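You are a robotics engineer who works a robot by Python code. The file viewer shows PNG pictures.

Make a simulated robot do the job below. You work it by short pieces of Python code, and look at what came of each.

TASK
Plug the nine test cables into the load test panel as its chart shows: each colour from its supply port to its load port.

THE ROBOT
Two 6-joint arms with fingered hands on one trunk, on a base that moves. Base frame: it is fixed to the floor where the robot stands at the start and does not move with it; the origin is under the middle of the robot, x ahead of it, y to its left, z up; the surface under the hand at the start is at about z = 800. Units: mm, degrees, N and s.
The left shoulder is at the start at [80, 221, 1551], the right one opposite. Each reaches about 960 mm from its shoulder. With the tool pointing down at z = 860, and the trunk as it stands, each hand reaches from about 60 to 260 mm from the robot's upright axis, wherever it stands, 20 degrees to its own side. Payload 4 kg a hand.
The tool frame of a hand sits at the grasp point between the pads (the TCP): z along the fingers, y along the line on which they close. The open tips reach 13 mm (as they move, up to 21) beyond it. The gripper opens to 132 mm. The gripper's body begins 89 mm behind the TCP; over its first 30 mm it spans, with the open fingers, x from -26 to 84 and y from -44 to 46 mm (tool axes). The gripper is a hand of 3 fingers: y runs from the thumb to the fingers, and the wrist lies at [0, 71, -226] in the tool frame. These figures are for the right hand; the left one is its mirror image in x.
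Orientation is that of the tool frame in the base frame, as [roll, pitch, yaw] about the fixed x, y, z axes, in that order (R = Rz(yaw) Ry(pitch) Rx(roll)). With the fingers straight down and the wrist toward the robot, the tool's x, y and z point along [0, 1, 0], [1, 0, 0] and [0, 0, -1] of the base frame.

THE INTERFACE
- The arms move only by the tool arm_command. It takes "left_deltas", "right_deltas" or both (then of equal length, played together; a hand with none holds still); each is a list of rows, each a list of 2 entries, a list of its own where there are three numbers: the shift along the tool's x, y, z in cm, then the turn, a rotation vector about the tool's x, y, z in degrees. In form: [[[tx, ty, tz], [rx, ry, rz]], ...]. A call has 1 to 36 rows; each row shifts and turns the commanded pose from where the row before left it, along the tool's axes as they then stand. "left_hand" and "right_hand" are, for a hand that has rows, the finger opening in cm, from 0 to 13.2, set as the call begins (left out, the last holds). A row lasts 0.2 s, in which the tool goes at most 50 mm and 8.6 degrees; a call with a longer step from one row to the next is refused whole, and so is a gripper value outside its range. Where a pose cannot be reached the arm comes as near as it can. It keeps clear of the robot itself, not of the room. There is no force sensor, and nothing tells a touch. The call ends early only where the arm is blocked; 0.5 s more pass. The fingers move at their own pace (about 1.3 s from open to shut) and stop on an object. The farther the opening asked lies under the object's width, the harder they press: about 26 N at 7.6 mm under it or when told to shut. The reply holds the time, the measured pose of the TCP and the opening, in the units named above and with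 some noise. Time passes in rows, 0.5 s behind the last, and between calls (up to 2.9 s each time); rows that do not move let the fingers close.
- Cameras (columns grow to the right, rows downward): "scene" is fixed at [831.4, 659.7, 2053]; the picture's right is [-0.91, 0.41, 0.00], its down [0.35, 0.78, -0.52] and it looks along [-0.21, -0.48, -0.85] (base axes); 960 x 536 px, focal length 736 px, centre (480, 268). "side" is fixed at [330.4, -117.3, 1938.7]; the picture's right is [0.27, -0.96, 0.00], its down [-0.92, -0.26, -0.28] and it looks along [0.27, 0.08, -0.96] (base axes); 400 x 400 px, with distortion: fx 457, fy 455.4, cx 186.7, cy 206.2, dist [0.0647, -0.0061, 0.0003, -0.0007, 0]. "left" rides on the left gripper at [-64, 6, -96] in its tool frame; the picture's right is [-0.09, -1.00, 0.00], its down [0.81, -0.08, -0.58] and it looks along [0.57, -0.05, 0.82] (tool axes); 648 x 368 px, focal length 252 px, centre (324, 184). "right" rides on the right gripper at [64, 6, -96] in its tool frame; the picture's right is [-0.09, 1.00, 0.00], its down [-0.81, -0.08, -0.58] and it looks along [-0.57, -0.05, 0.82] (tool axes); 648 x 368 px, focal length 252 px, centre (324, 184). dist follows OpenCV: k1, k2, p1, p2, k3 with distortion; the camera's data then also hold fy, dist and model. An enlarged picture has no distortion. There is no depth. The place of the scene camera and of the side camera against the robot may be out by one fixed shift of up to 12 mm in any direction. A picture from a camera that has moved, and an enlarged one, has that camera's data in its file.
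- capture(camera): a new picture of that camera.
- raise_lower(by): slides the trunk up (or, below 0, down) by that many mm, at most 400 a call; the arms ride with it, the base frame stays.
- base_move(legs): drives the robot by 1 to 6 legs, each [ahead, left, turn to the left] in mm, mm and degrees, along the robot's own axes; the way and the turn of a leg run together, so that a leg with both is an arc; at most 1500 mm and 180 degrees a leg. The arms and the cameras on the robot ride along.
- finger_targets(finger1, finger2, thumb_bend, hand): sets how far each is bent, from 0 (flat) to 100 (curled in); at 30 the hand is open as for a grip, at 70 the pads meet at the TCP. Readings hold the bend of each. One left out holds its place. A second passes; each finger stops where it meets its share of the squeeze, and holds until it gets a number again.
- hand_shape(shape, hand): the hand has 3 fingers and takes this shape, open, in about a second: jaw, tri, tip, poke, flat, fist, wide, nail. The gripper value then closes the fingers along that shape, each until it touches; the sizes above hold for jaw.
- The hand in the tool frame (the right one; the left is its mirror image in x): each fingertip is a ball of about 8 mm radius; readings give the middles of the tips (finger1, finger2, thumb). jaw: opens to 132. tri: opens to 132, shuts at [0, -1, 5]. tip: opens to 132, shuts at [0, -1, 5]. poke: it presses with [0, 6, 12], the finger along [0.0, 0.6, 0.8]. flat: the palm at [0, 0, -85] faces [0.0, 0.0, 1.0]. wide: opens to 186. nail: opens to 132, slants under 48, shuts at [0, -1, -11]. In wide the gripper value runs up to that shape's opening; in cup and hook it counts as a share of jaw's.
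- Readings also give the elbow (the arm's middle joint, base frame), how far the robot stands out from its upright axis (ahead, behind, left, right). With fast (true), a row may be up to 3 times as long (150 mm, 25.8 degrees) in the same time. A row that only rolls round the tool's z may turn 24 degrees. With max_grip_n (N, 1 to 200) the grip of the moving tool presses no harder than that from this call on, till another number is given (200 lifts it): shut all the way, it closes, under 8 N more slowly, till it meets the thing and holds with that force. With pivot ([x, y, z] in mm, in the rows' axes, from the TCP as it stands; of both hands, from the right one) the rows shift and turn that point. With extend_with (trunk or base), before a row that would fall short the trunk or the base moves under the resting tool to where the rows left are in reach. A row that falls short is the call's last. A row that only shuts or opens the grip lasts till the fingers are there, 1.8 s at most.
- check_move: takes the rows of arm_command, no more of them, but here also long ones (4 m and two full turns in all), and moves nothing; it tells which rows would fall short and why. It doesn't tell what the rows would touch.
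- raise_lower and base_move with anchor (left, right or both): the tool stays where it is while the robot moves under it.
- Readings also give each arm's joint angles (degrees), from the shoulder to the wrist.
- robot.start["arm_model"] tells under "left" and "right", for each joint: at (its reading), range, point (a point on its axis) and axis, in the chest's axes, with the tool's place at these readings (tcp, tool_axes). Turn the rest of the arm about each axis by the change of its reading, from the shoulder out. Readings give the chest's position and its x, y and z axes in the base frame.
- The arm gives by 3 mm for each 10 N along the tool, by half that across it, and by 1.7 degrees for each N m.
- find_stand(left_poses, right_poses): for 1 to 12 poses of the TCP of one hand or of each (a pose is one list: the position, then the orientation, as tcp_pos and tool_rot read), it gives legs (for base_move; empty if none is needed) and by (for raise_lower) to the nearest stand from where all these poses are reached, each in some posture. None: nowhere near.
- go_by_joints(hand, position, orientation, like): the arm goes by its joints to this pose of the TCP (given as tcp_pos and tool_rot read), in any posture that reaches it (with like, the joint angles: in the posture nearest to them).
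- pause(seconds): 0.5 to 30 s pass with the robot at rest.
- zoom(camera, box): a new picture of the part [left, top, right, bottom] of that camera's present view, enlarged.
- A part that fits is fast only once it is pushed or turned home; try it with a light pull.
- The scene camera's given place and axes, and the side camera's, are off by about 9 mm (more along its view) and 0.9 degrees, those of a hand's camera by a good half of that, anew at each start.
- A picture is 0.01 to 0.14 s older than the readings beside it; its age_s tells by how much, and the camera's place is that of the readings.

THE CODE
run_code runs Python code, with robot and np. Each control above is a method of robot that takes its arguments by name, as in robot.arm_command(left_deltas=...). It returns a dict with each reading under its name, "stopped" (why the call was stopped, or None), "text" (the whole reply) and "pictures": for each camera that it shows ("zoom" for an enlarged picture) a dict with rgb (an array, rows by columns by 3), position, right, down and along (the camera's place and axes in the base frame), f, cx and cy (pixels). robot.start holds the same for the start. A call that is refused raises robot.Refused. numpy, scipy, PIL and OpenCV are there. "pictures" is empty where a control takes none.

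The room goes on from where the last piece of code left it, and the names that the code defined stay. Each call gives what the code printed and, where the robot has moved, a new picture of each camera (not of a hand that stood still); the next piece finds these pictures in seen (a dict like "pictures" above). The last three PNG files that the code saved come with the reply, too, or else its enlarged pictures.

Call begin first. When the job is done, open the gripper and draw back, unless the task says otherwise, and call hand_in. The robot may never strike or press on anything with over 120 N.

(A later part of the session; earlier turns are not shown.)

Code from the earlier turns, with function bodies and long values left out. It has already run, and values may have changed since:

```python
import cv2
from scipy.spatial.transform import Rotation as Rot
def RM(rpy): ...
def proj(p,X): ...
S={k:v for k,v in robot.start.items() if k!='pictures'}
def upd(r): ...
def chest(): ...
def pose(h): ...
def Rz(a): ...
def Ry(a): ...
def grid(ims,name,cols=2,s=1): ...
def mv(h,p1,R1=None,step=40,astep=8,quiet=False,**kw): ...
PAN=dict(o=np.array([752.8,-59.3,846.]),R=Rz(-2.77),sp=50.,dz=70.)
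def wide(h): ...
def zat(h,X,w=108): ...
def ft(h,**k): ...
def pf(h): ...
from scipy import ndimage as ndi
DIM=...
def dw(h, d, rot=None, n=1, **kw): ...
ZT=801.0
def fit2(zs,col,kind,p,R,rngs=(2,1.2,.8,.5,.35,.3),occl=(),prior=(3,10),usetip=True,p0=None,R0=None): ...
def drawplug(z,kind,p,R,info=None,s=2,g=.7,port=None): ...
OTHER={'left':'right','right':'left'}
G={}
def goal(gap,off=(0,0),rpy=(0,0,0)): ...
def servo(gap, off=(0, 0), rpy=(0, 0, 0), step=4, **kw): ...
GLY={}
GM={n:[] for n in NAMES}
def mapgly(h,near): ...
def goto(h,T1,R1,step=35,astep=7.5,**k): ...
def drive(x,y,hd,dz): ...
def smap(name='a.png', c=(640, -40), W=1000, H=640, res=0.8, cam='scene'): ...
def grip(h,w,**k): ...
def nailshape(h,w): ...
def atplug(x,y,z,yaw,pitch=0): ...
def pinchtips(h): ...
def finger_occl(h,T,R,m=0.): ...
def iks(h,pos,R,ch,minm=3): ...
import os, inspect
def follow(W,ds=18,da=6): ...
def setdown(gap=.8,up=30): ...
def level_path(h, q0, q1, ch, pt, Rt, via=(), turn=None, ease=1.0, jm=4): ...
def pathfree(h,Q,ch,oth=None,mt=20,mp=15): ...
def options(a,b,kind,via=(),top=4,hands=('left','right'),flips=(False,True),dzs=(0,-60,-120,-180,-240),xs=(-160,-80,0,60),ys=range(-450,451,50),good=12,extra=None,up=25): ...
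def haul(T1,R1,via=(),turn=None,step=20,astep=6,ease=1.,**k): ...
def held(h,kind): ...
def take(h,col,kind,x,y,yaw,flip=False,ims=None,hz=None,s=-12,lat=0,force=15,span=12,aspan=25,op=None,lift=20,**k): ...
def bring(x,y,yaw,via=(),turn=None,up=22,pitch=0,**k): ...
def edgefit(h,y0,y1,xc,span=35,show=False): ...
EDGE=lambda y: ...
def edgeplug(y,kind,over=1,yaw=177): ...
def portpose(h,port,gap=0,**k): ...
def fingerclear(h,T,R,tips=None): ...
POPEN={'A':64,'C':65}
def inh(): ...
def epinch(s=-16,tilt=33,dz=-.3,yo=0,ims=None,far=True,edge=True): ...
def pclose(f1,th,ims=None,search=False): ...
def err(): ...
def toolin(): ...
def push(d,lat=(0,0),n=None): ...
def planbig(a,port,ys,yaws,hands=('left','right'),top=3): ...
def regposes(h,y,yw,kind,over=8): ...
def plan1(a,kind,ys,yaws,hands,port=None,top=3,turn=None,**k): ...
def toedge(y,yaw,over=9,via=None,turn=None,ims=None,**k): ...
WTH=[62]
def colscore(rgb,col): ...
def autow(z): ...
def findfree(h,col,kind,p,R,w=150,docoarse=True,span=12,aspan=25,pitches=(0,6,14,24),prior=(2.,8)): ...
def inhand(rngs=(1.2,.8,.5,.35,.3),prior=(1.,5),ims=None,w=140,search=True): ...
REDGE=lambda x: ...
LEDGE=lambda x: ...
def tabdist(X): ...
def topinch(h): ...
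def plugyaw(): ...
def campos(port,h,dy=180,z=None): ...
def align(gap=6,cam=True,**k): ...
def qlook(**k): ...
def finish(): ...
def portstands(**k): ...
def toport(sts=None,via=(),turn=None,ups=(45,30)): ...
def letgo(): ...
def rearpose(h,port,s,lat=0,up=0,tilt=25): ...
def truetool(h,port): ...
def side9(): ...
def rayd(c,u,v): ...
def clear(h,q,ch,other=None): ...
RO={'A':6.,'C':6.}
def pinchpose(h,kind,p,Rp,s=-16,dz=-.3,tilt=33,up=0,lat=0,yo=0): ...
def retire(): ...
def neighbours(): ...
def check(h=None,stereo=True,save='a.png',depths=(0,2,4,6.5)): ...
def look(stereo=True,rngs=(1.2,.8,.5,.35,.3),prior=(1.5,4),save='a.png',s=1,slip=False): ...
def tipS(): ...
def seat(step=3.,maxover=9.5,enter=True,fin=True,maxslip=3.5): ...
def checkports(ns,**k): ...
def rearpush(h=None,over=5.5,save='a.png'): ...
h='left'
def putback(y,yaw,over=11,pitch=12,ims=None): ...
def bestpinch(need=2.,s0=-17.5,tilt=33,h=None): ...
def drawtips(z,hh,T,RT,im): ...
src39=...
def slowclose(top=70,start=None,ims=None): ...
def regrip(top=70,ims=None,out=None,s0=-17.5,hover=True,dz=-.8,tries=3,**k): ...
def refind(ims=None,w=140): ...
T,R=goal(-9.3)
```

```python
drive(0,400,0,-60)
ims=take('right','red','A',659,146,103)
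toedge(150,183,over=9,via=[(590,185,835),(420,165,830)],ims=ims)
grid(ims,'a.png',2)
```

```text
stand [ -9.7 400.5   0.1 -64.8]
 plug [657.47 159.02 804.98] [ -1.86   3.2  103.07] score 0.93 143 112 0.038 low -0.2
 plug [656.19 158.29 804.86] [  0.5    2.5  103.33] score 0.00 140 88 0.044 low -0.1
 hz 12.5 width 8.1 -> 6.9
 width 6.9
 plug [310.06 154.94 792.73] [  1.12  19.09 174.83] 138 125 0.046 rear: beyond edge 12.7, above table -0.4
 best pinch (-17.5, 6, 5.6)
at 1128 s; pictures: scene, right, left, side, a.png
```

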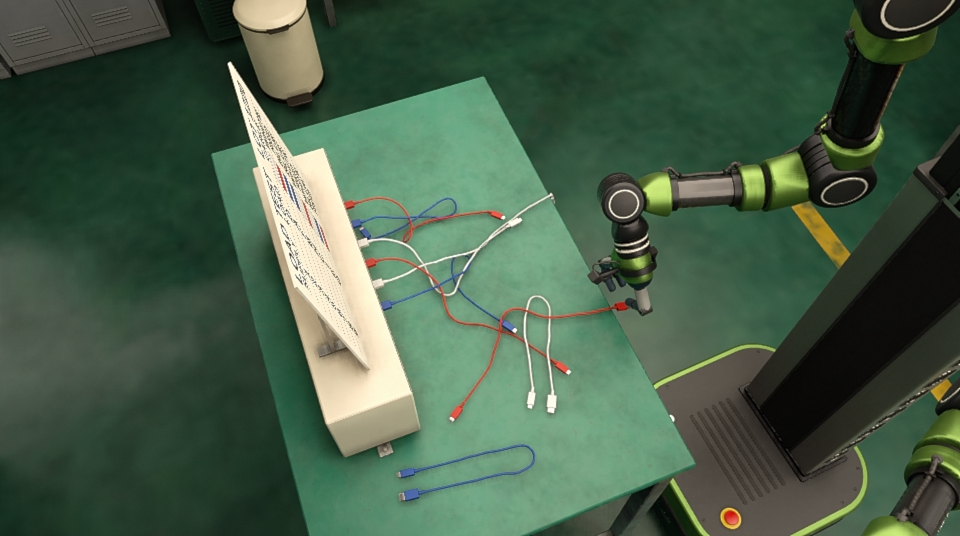

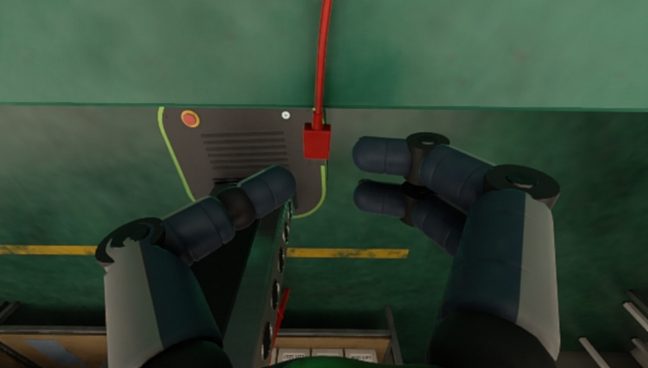

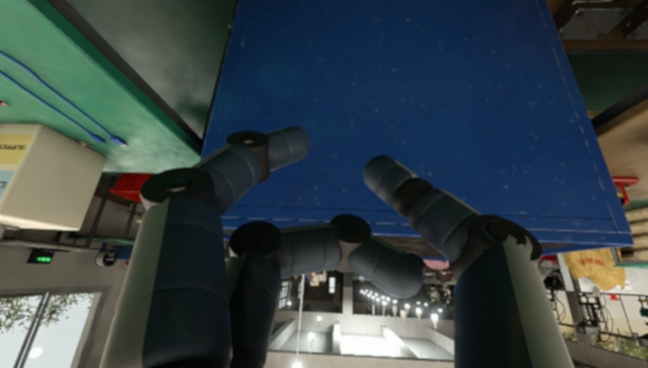

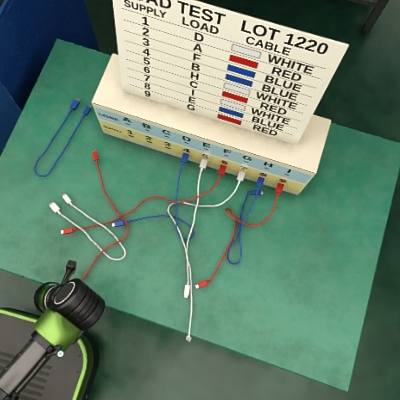

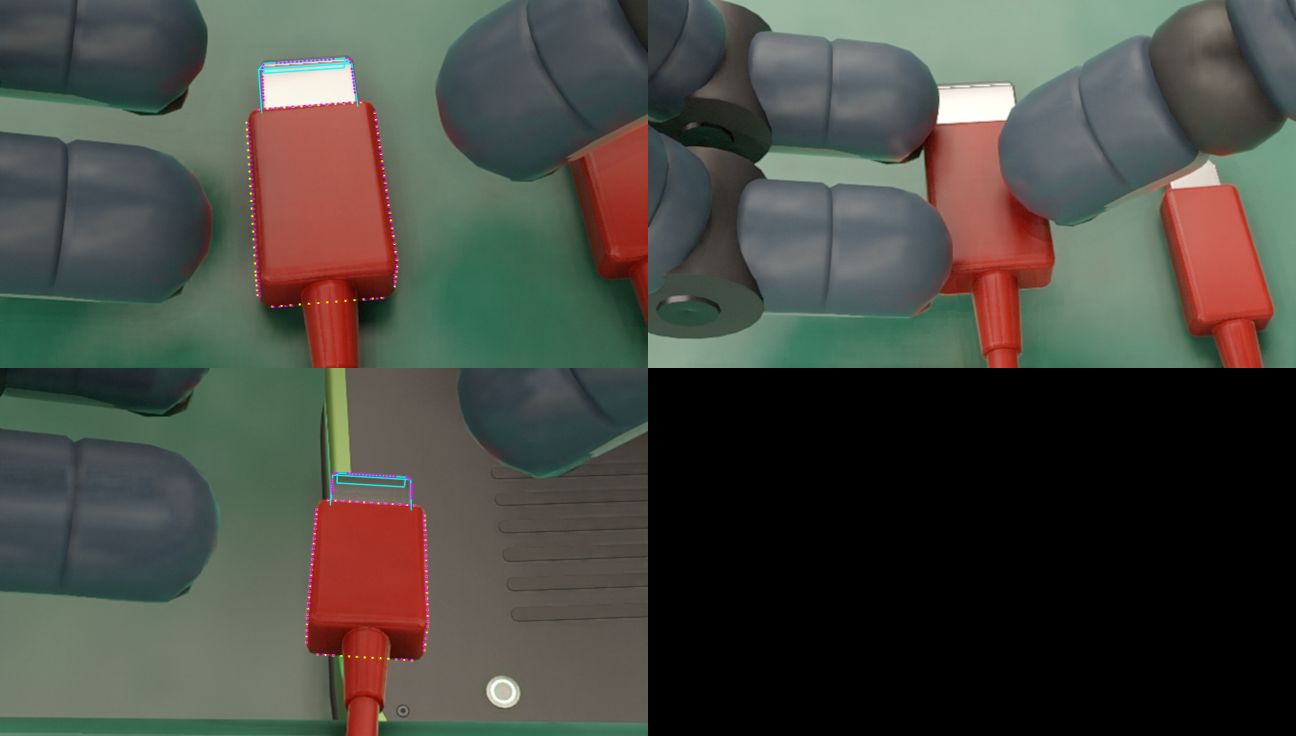

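```python
h='right';ims=regrip();grid(ims,'b.png',2)
G['port']='2';neighbours()
toport(via=[(360,150,875),(540,110,885)])
align()
```

```text
plug [310.47 154.23 792.2 ] [  0.87  18.65 174.44] 130 119 0.052 rear: beyond edge 12.2, above table -1.1
 pinch at -17.5 6 4.7
 finger clearance [10.12  3.45]
 plug [310.44 155.08 793.64] [  0.95  18.37 174.93] 114 105 0.045 rear: beyond edge 12.2, above table 0.2
 err [ 0.36 -0.19  0.02]
 tips in plug frame [-17.69  19.49  -2.17] [-17.92 -19.42  -1.95] [64.0, 100.0, 65.0]
 gaps [17.7, 14.8, 13.4, 12.8, 12.9] [62.0, 100.0, 71.0] [[11.7, 19.7, 7.8], [-12.2, -21.4, -44.1], [0.6, -4.6, 2.5]] 12.9 fingers
 fit 86 83 turn in hand [-15.5  -2.4  -0.7] hand tilt 30 tips [[-18.6, 14.3, 0.1], [-17.8, -12.9, -1.7]]
 fit 85 79 turn in hand [-0.3 -0.3 -0.2] hand tilt 30 tips [[-18.2, 14.3, -0.2], [-17.3, -12.9, -2.2]]
[62.0, 100.0, 71.0] [[11.7, 19.7, 7.8], [-12.2, -21.4, -44.1], [0.6, -4.6, 2.5]] 12.9 fingers
 thumb line in port frame [[-17.0, -13.0, -2.0], [-26.0, -26.0, 3.0], [-34.0, -38.0, 7.0], [-51.0, -66.0, 18.0]]
 to stand (0, 400, 0, -140)
 stand [  -9.7  400.5    0.1 -137.5]
 stand [   5.3  400.5   -0.1 -137.3]
 fit 80 80 0.047 shift in hand [ 0.78  0.43 -0.77] [0.14 1.07 0.1 ] hand tilt 31
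 tips in plug frame [-18.93  13.89   0.21] [-18.05 -13.26  -1.74] [62.0, 100.0, 72.0]
[62.0, 100.0, 72.0] [[11.7, 19.7, 7.8], [-12.2, -21.4, -44.1], [0.6, -4.6, 2.5]] 12.5 fingers
 fit 164 130 0.058 shift in hand [-0.75 -0.05  0.43] [-0.21  0.31  0.26] 
 tip rel. port (in,left,up) [-40.06   0.34   4.27] rpy [-0.11  1.46  0.32]
 fit 160 125 0.052 shift in hand [-0.16 -0.01  0.09] [ 0.08 -0.98  0.21] 
 tip rel. port (in,left,up) [-12.68   1.18   0.76] rpy [ 0.46 -0.99  0.4 ]
 fit 158 105 0.044 shift in hand [ 0.27  0.01 -0.01] [ 0.07 -0.35 -0.07] 
 tip rel. port (in,left,up) [-6.   -0.27  1.01] rpy [-0.07 -0.4   0.07]
at 1168 s; pictures: scene, right, left, side, b.png, a.png
```

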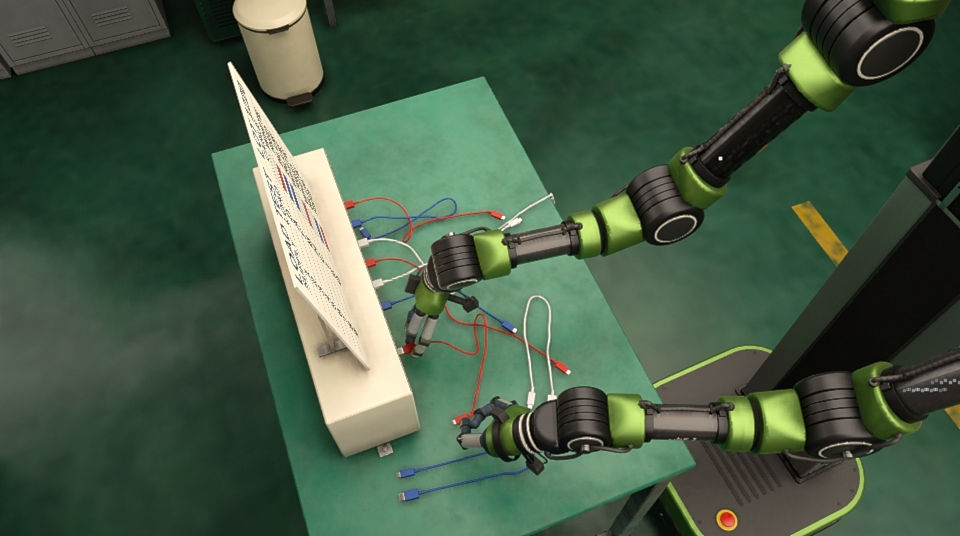

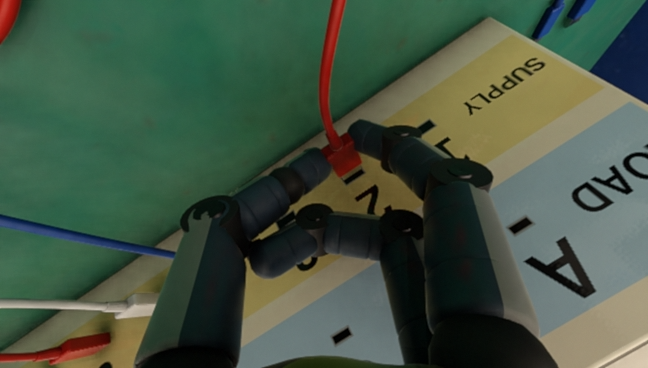

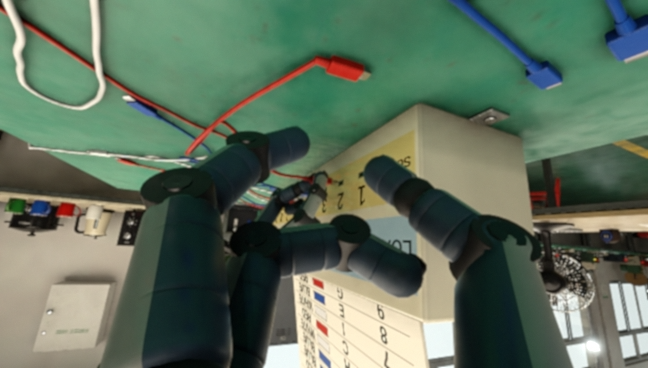

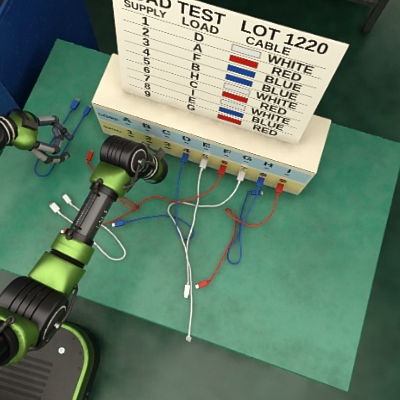

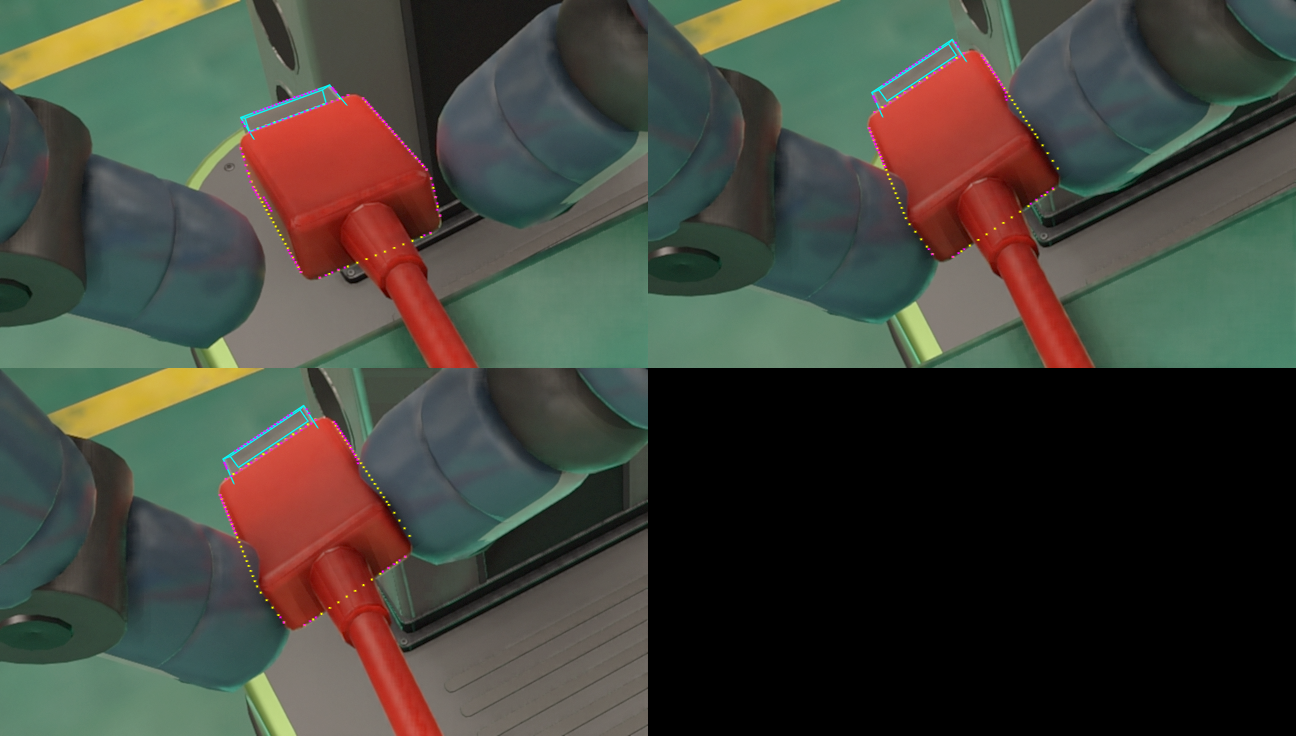

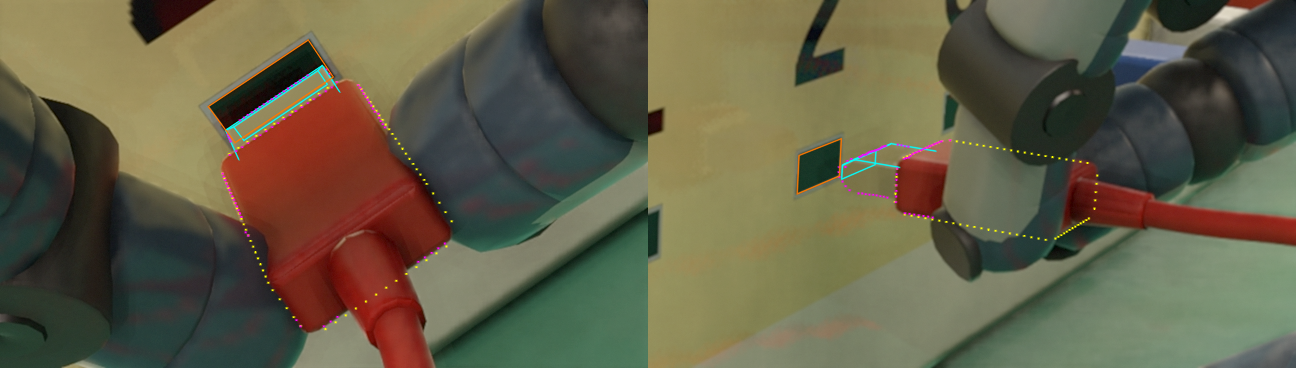

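```python
src40=r'''
def fine(gap=2.5,tol=.45):
    for k in range(4):
        e,a=err()
        if e[0]>-gap-1.3 and np.abs(e[1:]).max()<tol and np.abs(a).max()<2: return True
        if e[0]>-gap-1.3: servo(gap+2,step=2);qlook(save=None)
        servo(gap,step=2);qlook();e,a=err();print(' fine',e,a)
    return np.abs(e[1:]).max()<.7
def letgo():
    h=G['h'];b=S[h+'_bend'];ft(h,finger1=min(61,b[0]-4),thumb_bend=min(67 if G['kind']=='A' else 68,b[2]-3));dw(h,PAN['R']@[-1,0,14],n=3);dw(h,PAN['R']@[-10,0,10],n=2);ft(h,finger1=62,thumb_bend=62)
'''
open('ins14.py','w').write(src40);exec(src40)
if fine(): seat()
```

```text
fine [-2.03 -0.09 -0.1 ] [ 0.08  0.41 -0.1 ]
 mouth [ 0.62 -0.47  0.36] [ 0.1  -2.52 -0.03]
 cum 3.0 over 0.7 tip [ 1.93 -0.29 -0.18] rpy [ 3.54 -1.13  0.17] inl 75 pinch s -17.4
 cum 6.0 over 1.6 tip [ 3.05 -0.05 -0.4 ] rpy [ 1.4  -2.18  0.03] inl 65 pinch s -16.5
 cum 9.0 over 4.3 tip [ 4.32 -0.29 -0.5 ] rpy [ 5.54 -4.77 -0.1 ] inl 52 pinch s -17.7
 cum 12.0 over 3.5 tip [ 5.02  0.07 -0.02] rpy [-0.38 -3.58 -1.22] inl 66 pinch s -14.7
stop: look at it; slip 4.1
at 1173 s; pictures: scene, right, side, a.png
```

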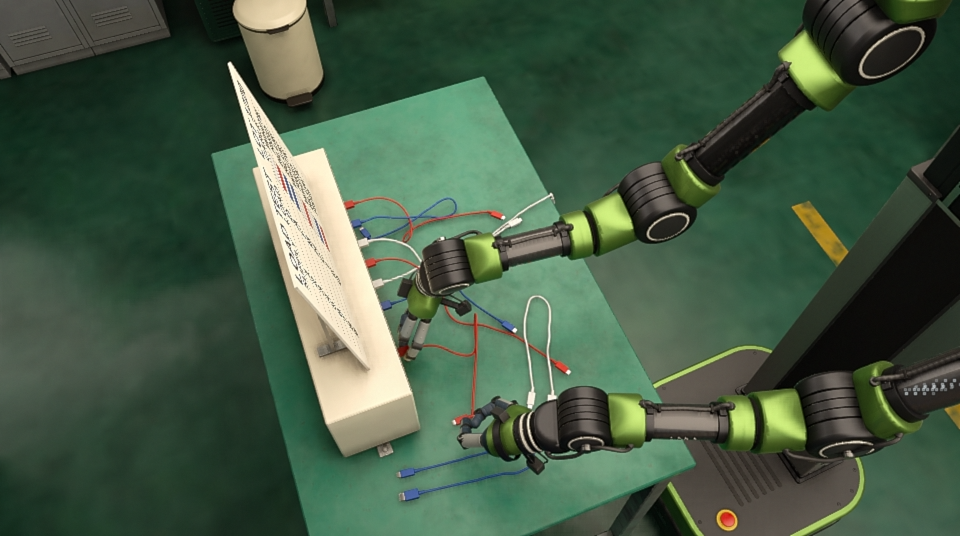

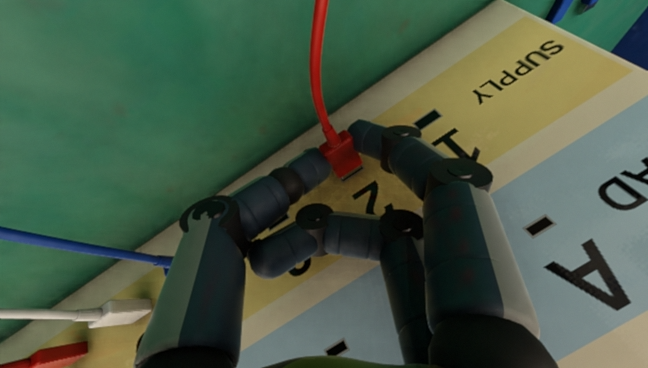

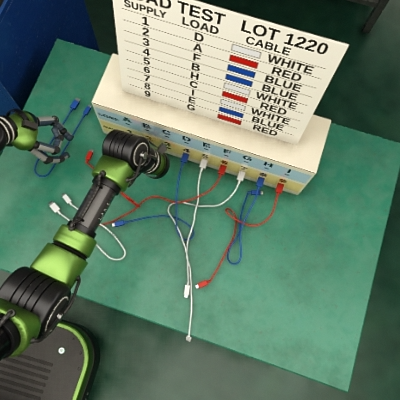

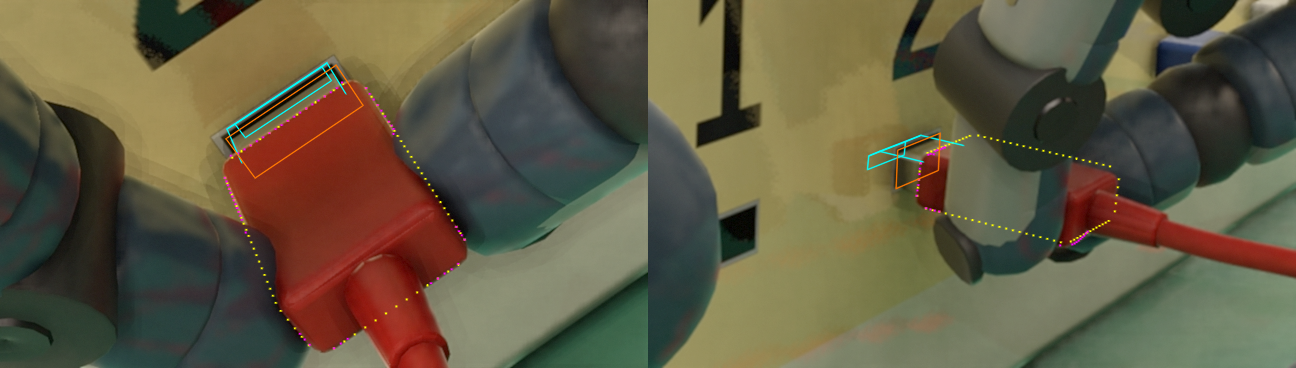

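```python
push(0.5,(0,1.1));G['cum']+=.5;look(slip=True,save=None)
seat(enter=False,maxslip=5)
```

```text
no marks seen by left
 fit 88 78 0.048 shift in hand [ 0.53  0.19 -0.83] [0.48 1.72 0.51] 
 tip rel. port (in,left,up) [ 7.88 -0.14  0.24] rpy [-0.04 -1.98 -0.41]
 cum 15.5 over 3.4 tip [ 8.82 -0.01  0.28] rpy [ 0.56 -2.9  -0.48] inl 67 pinch s -14.8
 cum 17.5 over 4.9 tip [8.85 0.06 0.25] rpy [ 0.24 -2.06 -0.26] inl 64 pinch s -14.3
  no marks seen by left
 port 2 free fit 156 148 0.047 tip rel. port (in,left,up) [ 9.66 -0.07  0.26] rpy [ 1.79 -1.58 -0.08]
at 1179 s; pictures: scene, right, side, a.png
```

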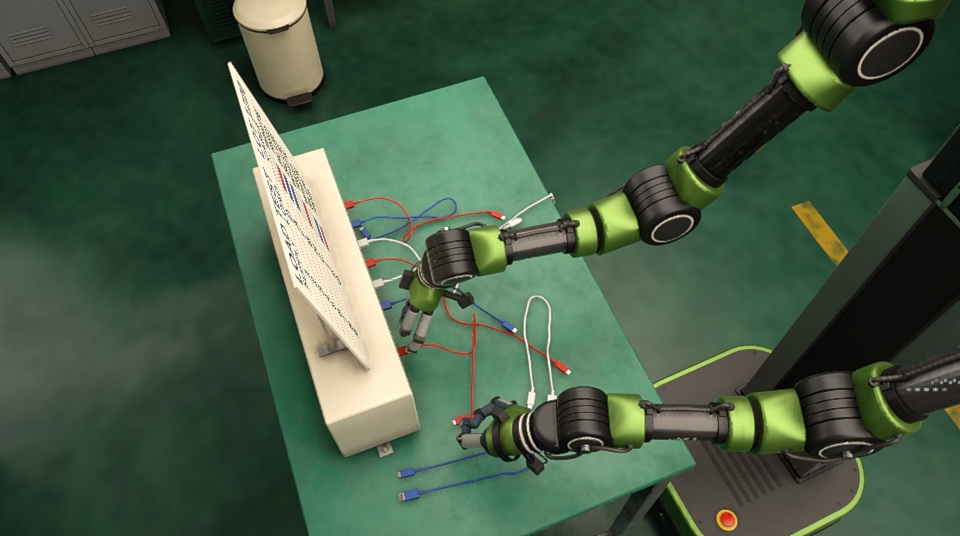

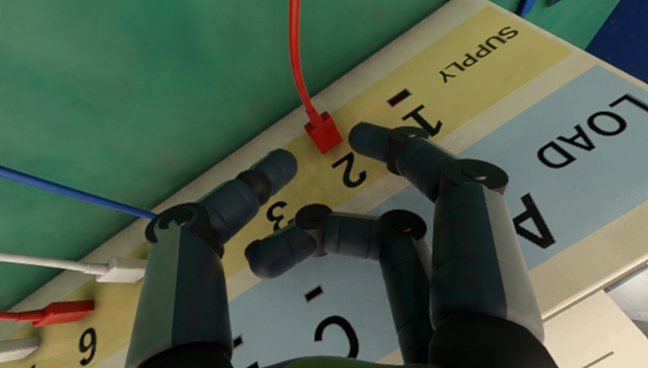

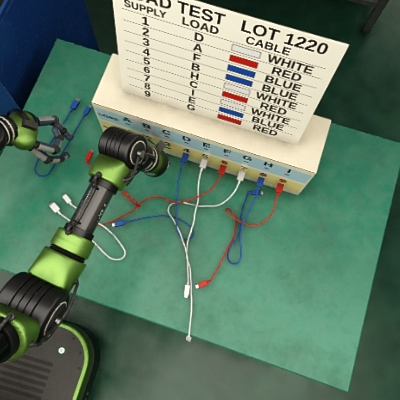

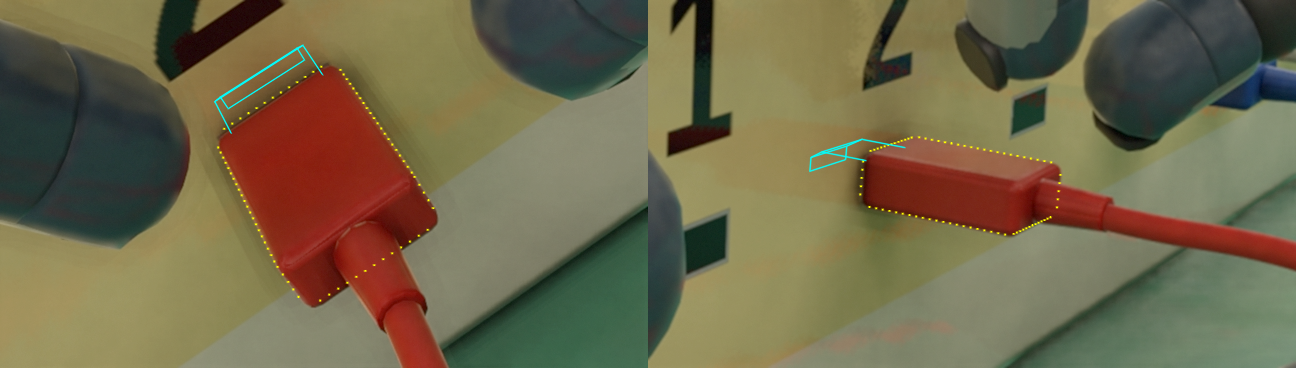

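```python
print({k:(np.round(v[0],2).tolist(),round(v[1],1)) for k,v in GLY.items()});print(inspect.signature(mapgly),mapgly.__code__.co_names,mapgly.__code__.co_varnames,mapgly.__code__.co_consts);print({k:len(v) for k,v in GM.items()})
retire();smap(c=(600,40),W=900,H=640,res=.7)
```

```text
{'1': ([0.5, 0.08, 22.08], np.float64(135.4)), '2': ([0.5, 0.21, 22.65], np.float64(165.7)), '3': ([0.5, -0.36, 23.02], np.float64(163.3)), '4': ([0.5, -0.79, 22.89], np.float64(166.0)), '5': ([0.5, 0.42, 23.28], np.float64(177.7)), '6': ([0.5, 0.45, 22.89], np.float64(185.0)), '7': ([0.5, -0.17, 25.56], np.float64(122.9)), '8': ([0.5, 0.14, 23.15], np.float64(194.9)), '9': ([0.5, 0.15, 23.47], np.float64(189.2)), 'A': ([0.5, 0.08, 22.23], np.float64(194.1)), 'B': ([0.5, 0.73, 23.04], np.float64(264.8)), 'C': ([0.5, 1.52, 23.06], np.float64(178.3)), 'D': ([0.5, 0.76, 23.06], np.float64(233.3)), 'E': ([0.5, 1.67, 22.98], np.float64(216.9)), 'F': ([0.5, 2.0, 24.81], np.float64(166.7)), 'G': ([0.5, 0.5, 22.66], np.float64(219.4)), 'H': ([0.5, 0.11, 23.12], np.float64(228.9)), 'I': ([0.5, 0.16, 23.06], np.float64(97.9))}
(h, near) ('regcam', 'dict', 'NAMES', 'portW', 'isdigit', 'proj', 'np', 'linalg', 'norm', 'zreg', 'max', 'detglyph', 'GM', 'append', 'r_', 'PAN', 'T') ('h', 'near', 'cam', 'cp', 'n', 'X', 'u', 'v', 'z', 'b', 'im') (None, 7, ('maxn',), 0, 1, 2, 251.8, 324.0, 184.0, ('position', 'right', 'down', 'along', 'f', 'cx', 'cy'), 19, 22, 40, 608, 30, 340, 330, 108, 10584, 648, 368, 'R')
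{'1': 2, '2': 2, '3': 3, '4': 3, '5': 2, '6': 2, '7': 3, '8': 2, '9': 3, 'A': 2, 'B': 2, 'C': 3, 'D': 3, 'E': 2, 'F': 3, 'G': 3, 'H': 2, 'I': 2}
at 1189 s; pictures: scene, right, left, side, a.png
```

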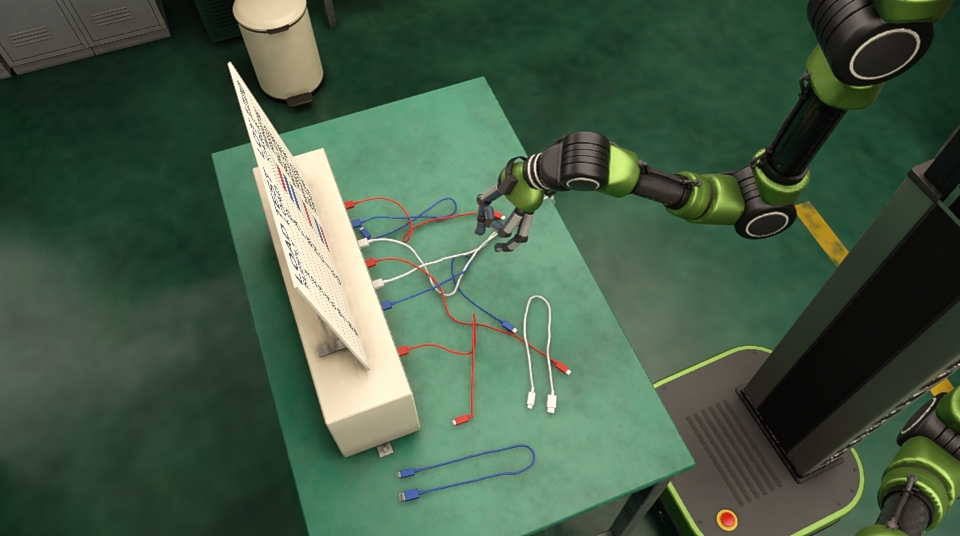

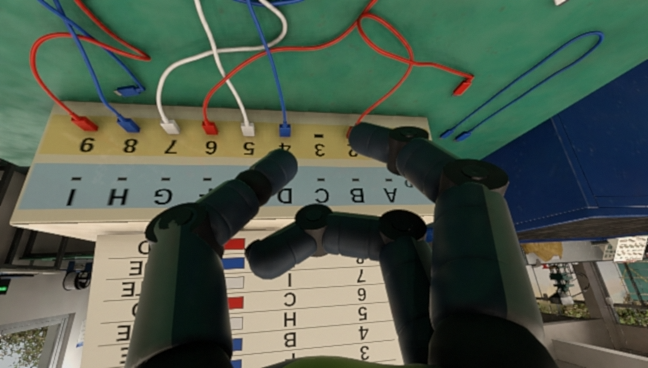

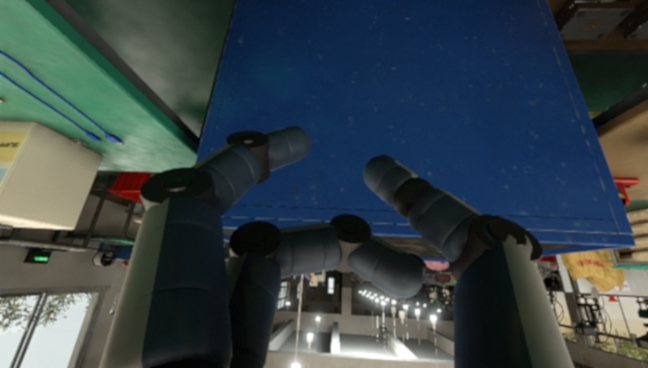

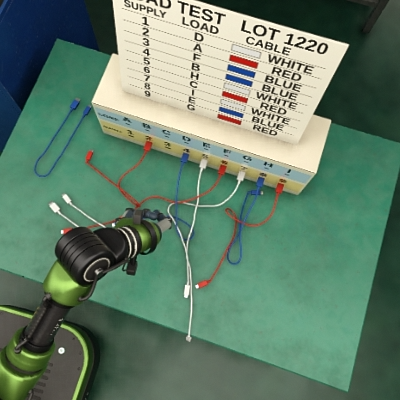

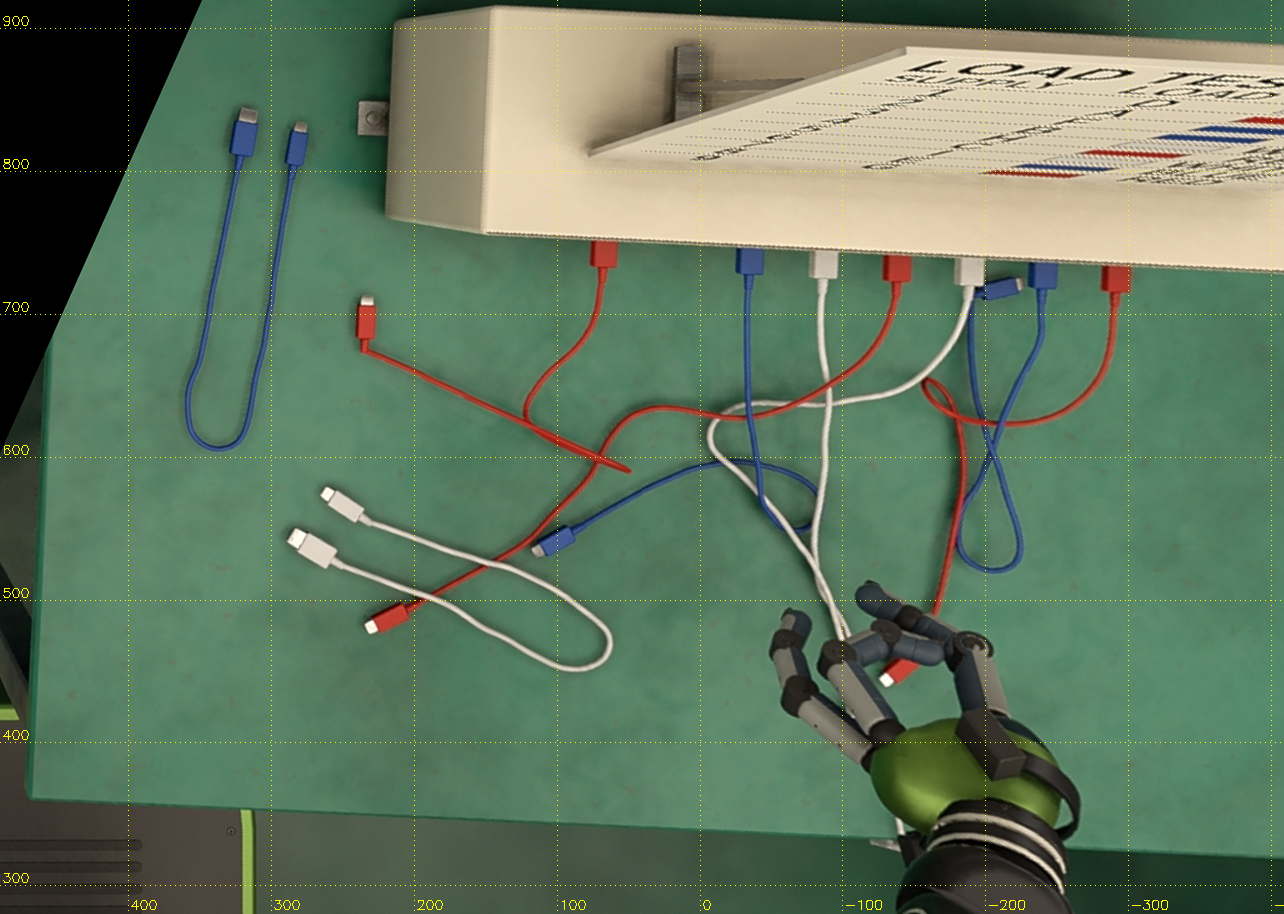

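```python
src41=r'''
def edgept(edge,t,over):
    if edge=='front': return np.array([EDGE(t)-over,t,0.]),np.array([-1,0,0.])
    if edge=='left': return np.array([t,LEDGE(t)+over,0.]),np.array([0,1,0.])
    return np.array([t,REDGE(t)-over,0.]),np.array([0,-1,0.])
def toedge(y,yaw,over=9,via=None,turn=None,ims=None,edge='front',past=8,pitches=(4,11,18,25),**k):
    h,kind=G['h'],G['kind'];ims=[] if ims is None else ims;d=Rz(yaw)@[1,0,0];H=DIM[kind]['H']/2
    p,G['out']=edgept(edge,y,over);p=p+d*24
    bring(*(p+d*past)[:2],yaw,up=8,via=via if via is not None else [np.r_[(p-d*70)[:2],828]],turn=turn,**k)
    mv(h,*atplug(p[0],p[1],ZT+H+3,yaw),step=6,quiet=True);setdown(gap=.3,up=26)
    ims.append(findfree(h,G['col'],kind,G['p'],G['R'],pitches=pitches,span=18,aspan=33));print(' best pinch L',bestpinch(h='left'),'R',bestpinch(h='right'));return ims
def plan2(a,kind,edge,t,yaw,hands,port=None,regrip=True,top=3,**k):
    p,_=edgept(edge,t,9);Rp=Rz(yaw)@Ry(18);b=p+Rz(yaw)@[32,0,0];p=p+Rp@[24,0,0]+[0,0,ZT]
    def ex(h):
        T,R=pinchpose(h,kind,p,Rp);return ([(T,R),(T+[0,0,50],R)] if regrip else [])+([portpose(h,port),portpose(h,port,50)] if port else [])
    print(edge,t,yaw,port,options(a,(b[0],b[1],yaw),kind,extra=ex,hands=hands,top=top,**k))
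def camshape(o):
    if S[o+'_shape']!='nail': nailshape(o,44)
    elif S[o+'_grip_width']<38: grip(o,44,max_grip_n=200)
def align(gap=6,cam=True,**k):
    h=G['h']
    if cam: camshape(OTHER[h]);goto(*campos(G['port'],h,**k))
    look(save=None,rngs=(2,1.2,.8,.5,.35,.3));servo(gap+6,step=7);look(save=None);servo(gap,step=3);look(s=1)
'''
open('move15.py','w').write(src41);exec(src41)
plan2((541,283,60),'A','left',590,72,('left','right'),'1',ys=range(-200,651,50))
plan2((541,283,60),'A','left',590,72,('left','right'),ys=range(-200,651,50))
plan2((839,315,-12),'A','left',660,80,('left','right'),regrip=False,xs=(0,60,100,140),ys=range(-100,651,50),dzs=(-60,-120,-180,-240,-300))
```

```text
left 590 72 1 [('right', False, (5, 400, 0, -137), 27, 0), ('right', False, (0, 400, 0, -120), 20, 0)]
left 590 72 None [('right', False, (5, 400, 0, -137), 27, 0), ('right', False, (0, 400, 0, -120), 20, 0)]
left 660 80 None []
at 1189 s; pictures: none, as the robot has not moved
```

```python
ims=take('right','white','A',535,272,60)
toedge(545,86,over=10,via=[(552,350,828),(548,430,826)],ims=ims,edge='left')
w=wide('right');P=[]
for x in np.arange(470,630,10.):
    ys=np.arange(440,490,.2);X=np.c_[np.full(len(ys),x),ys,np.full(len(ys),ZT)];uv=(proj(w,X)-.5).astype(np.float32)
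    g=cv2.remap(w['rgb'].astype(np.float32),uv[None,:,0],uv[None,:,1],cv2.INTER_LINEAR)[0][:,1];P.append(round(ys[ndi.gaussian_filter1d(g,3,order=1).argmin()]-LEDGE(x),1))
print(P)
grid(ims,'a.png',2)
```

```text
plug [541.98 284.55 805.51] [-0.17  0.99 58.29] score 0.94 142 123 0.052 low 0.5
 plug [542.88 285.04 805.7 ] [-0.52  0.5  58.28] score 0.00 142 128 0.051 low 0.7
 hz 12.5 width 7.8 -> 6.7
 width 6.7
 plug [558.77 496.69 791.42] [-2.56 22.51 66.02] 136 126 0.027 rear: beyond edge 11.0, above table -0.4
 best pinch L (-17.5, 0, 2.1) R (-15.5, 18, 2.2)
[np.float64(-2.0), np.float64(-2.2), np.float64(-1.9), np.float64(-1.8), np.float64(-1.9), np.float64(21.0), np.float64(-25.6), np.float64(-4.9), np.float64(-1.6), np.float64(-1.5), np.float64(0.2), np.float64(0.2), np.float64(0.3), np.float64(0.2), np.float64(0.3), np.float64(0.2)]
at 1214 s; pictures: scene, right, side, a.png
```

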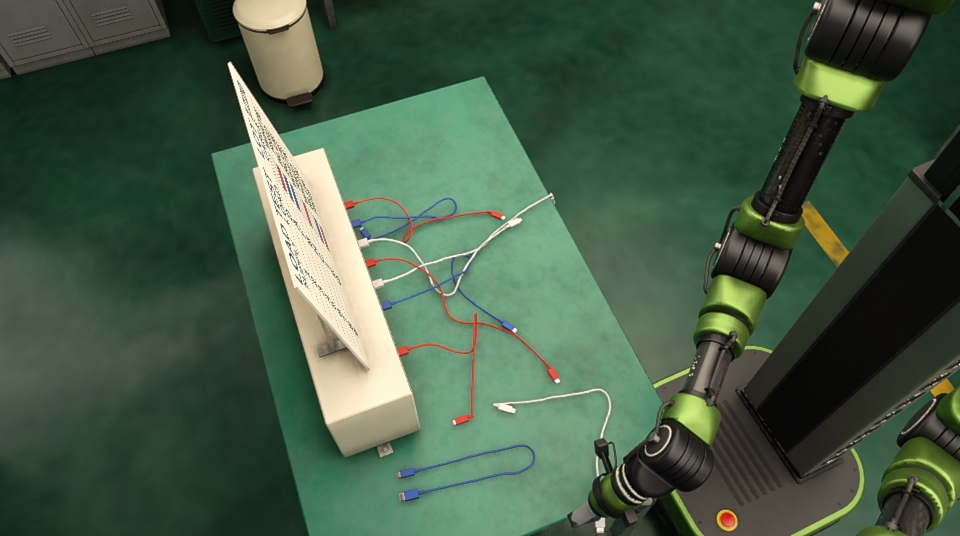

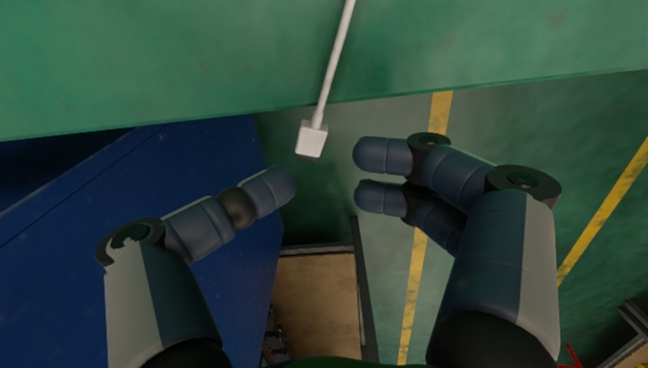

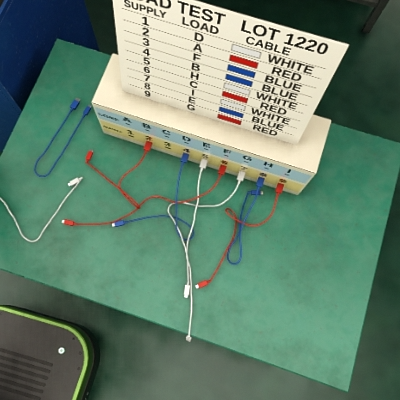

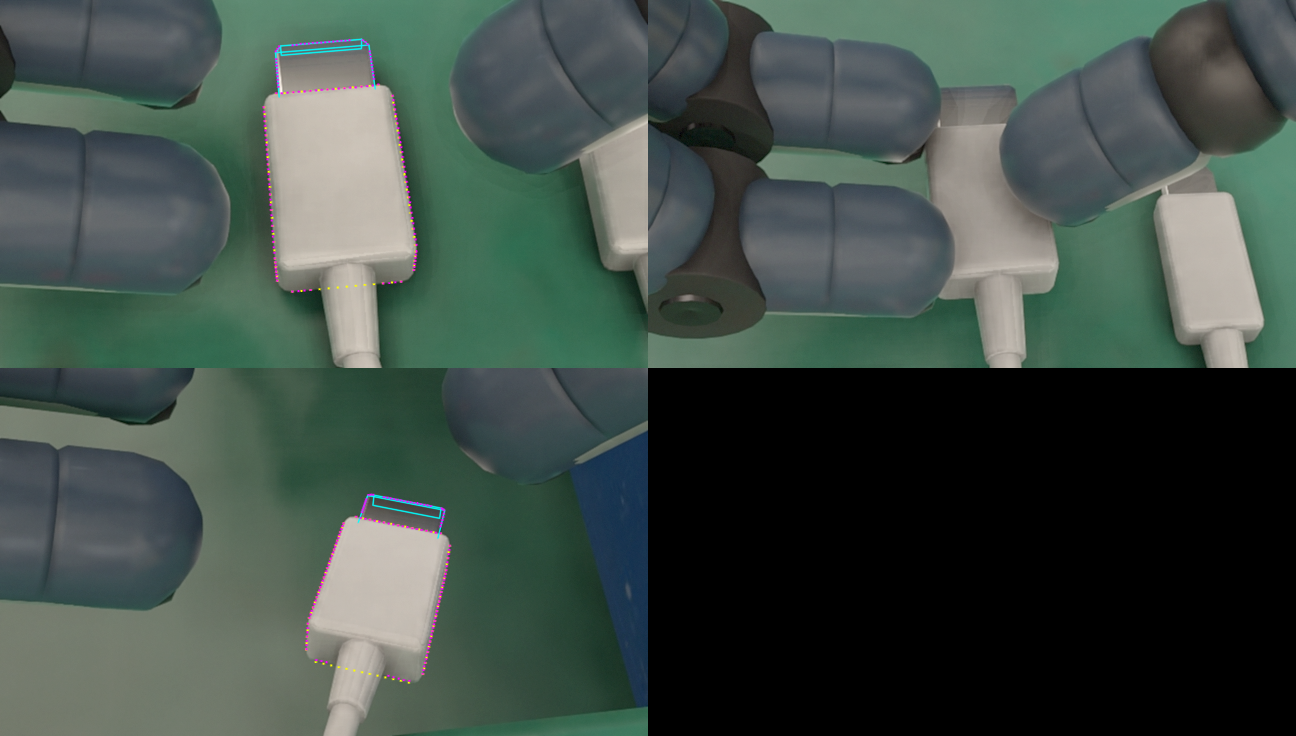

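```python
RO['A']=6.
ims=regrip(top=69,out=G['out']);grid(ims,'b.png',2)
G['port']='1';neighbours()
toport(via=[(570,430,880),(610,250,890)])
align();neighbours()
```

```text
plug [556.83 496.23 791.11] [-2.82 22.06 65.72] 131 129 0.023 rear: beyond edge 10.4, above table -0.9
 pinch at -17.5 18 2.2
 finger clearance [10.13  1.82]
 plug [557.77 496.35 791.82] [-2.59 21.83 65.81] 116 114 0.021 rear: beyond edge 10.6, above table -0.3
 err [-0.51 -0.47  0.99]
 plug [558.15 496.64 791.44] [-2.74 21.86 65.75] 128 127 0.024 rear: beyond edge 10.9, above table -0.6
 err [ 0.4   0.18 -0.15]
 tips in plug frame [-21.7   17.83  -1.73] [-13.76 -18.46   0.82] [64.0, 100.0, 64.0]
 gaps [18.5, 14.5, 14.3, 12.6] [65.0, 100.0, 70.0] [[12.3, 14.0, 7.3], [-11.9, -22.1, -44.1], [-0.1, -10.0, 4.7]] 12.6 fingers
 fit 73 70 turn in hand [-10.    1.5  12.5] hand tilt 34 tips [[-19.0, 13.3, -1.6], [-16.2, -13.6, -0.0]]
 fit 77 73 turn in hand [-0.  -1.8  0. ] hand tilt 32 tips [[-19.0, 13.3, -1.5], [-16.1, -13.7, -0.1]]
[65.0, 100.0, 70.0] [[12.3, 14.0, 7.3], [-11.9, -22.1, -44.1], [-0.1, -10.0, 4.7]] 12.6 fingers
 thumb line in port frame [[-16.0, -14.0, -0.0], [-25.0, -25.0, 7.0], [-34.0, -37.0, 13.0], [-52.0, -56.0, 30.0]]
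Traceback (most recent call last):
  File "code159", line 4, in <module>
    toport(via=[(570,430,880),(610,250,890)])
    ~~~~~~^^^^^^^^^^^^^^^^^^^^^^^^^^^^^^^^^^^
RuntimeError: no way to the port
at 1231 s; pictures: scene, right, side, b.png
```

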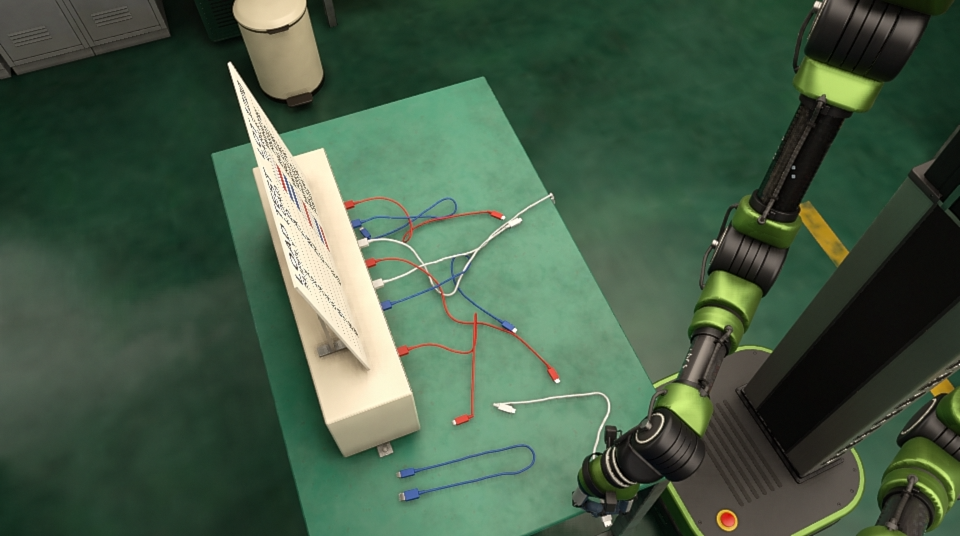

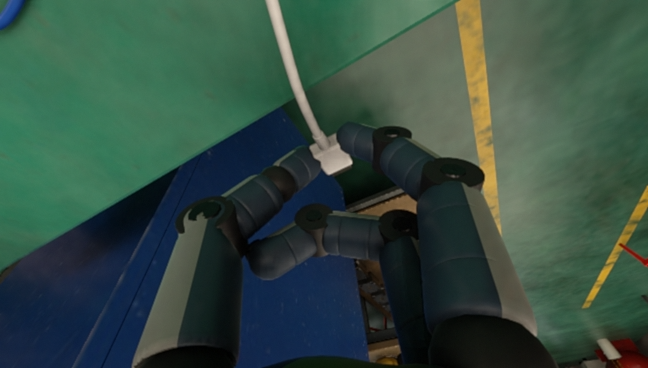

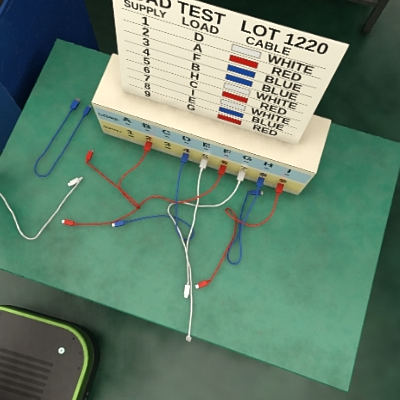

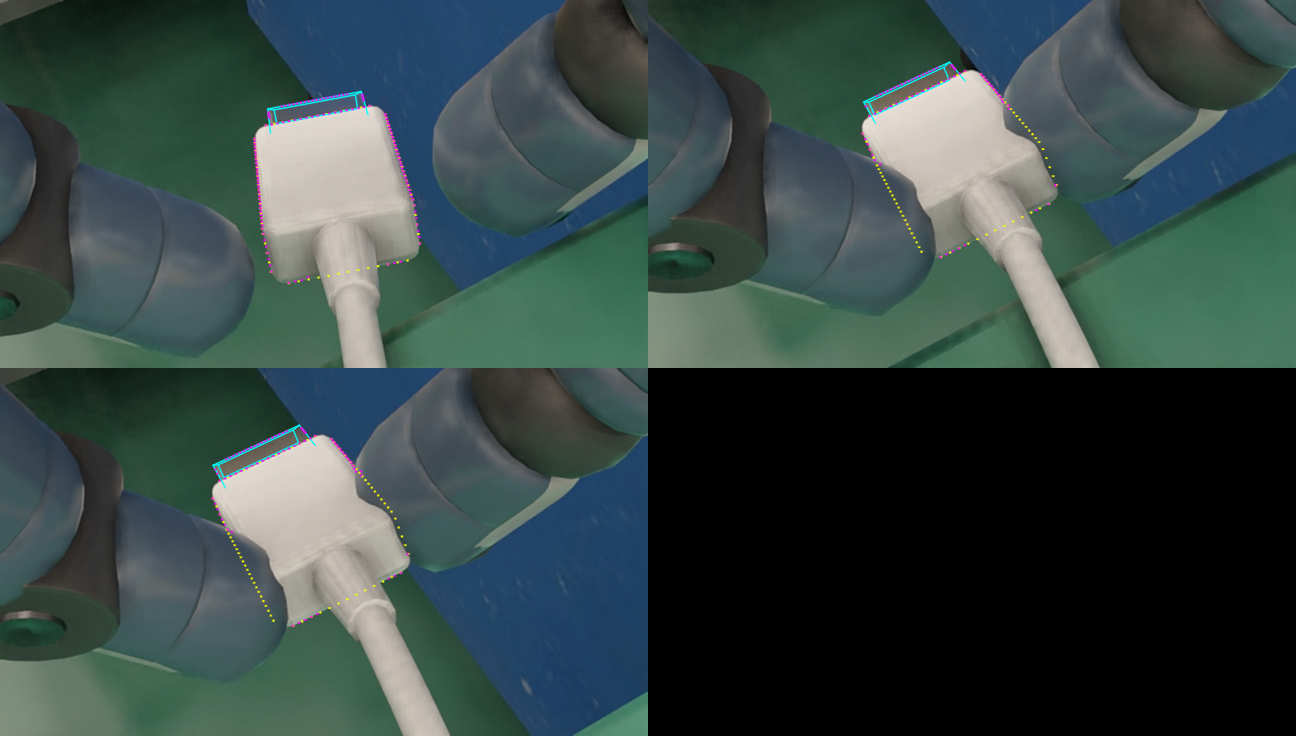

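```python
toport(via=[(560,430,880),(600,250,890)],turn=-80)
align();neighbours()
```

```text
to stand (np.float64(5.0), np.float64(400.0), np.float64(-0.0), np.float64(-138.0))
 fit 70 62 0.024 shift in hand [ 0.36  0.19 -0.26] [-0.05  0.87  0.59] hand tilt 33
 tips in plug frame [-19.22  13.31  -1.56] [-16.61 -13.67  -0.11] [65.0, 100.0, 70.0]
[65.0, 100.0, 70.0] [[12.3, 14.0, 7.3], [-11.9, -22.1, -44.1], [-0.1, -10.0, 4.7]] 12.6 fingers
 fit 165 140 0.055 shift in hand [ 1.41 -0.14 -0.63] [ 0.31 -0.76  0.52] 
 tip rel. port (in,left,up) [-37.    -0.09   2.35] rpy [0.12 0.   1.28]
 fit 162 142 0.05 shift in hand [-0.19  0.05  0.06] [-0.31 -0.18  0.32] 
 tip rel. port (in,left,up) [-11.88   1.46   0.01] rpy [-0.12 -0.13  0.67]
 fit 150 123 0.055 shift in hand [ 0.23  0.01 -0.05] [ 0.31 -0.31  0.3 ] 
 tip rel. port (in,left,up) [-5.88  0.8   0.05] rpy [ 0.27 -0.34  0.13]
 thumb line in port frame [[-18.0, -13.0, 1.0], [-28.0, -24.0, 8.0], [-36.0, -36.0, 14.0], [-56.0, -55.0, 32.0]]
at 1247 s; pictures: scene, right, left, side, a.png
```

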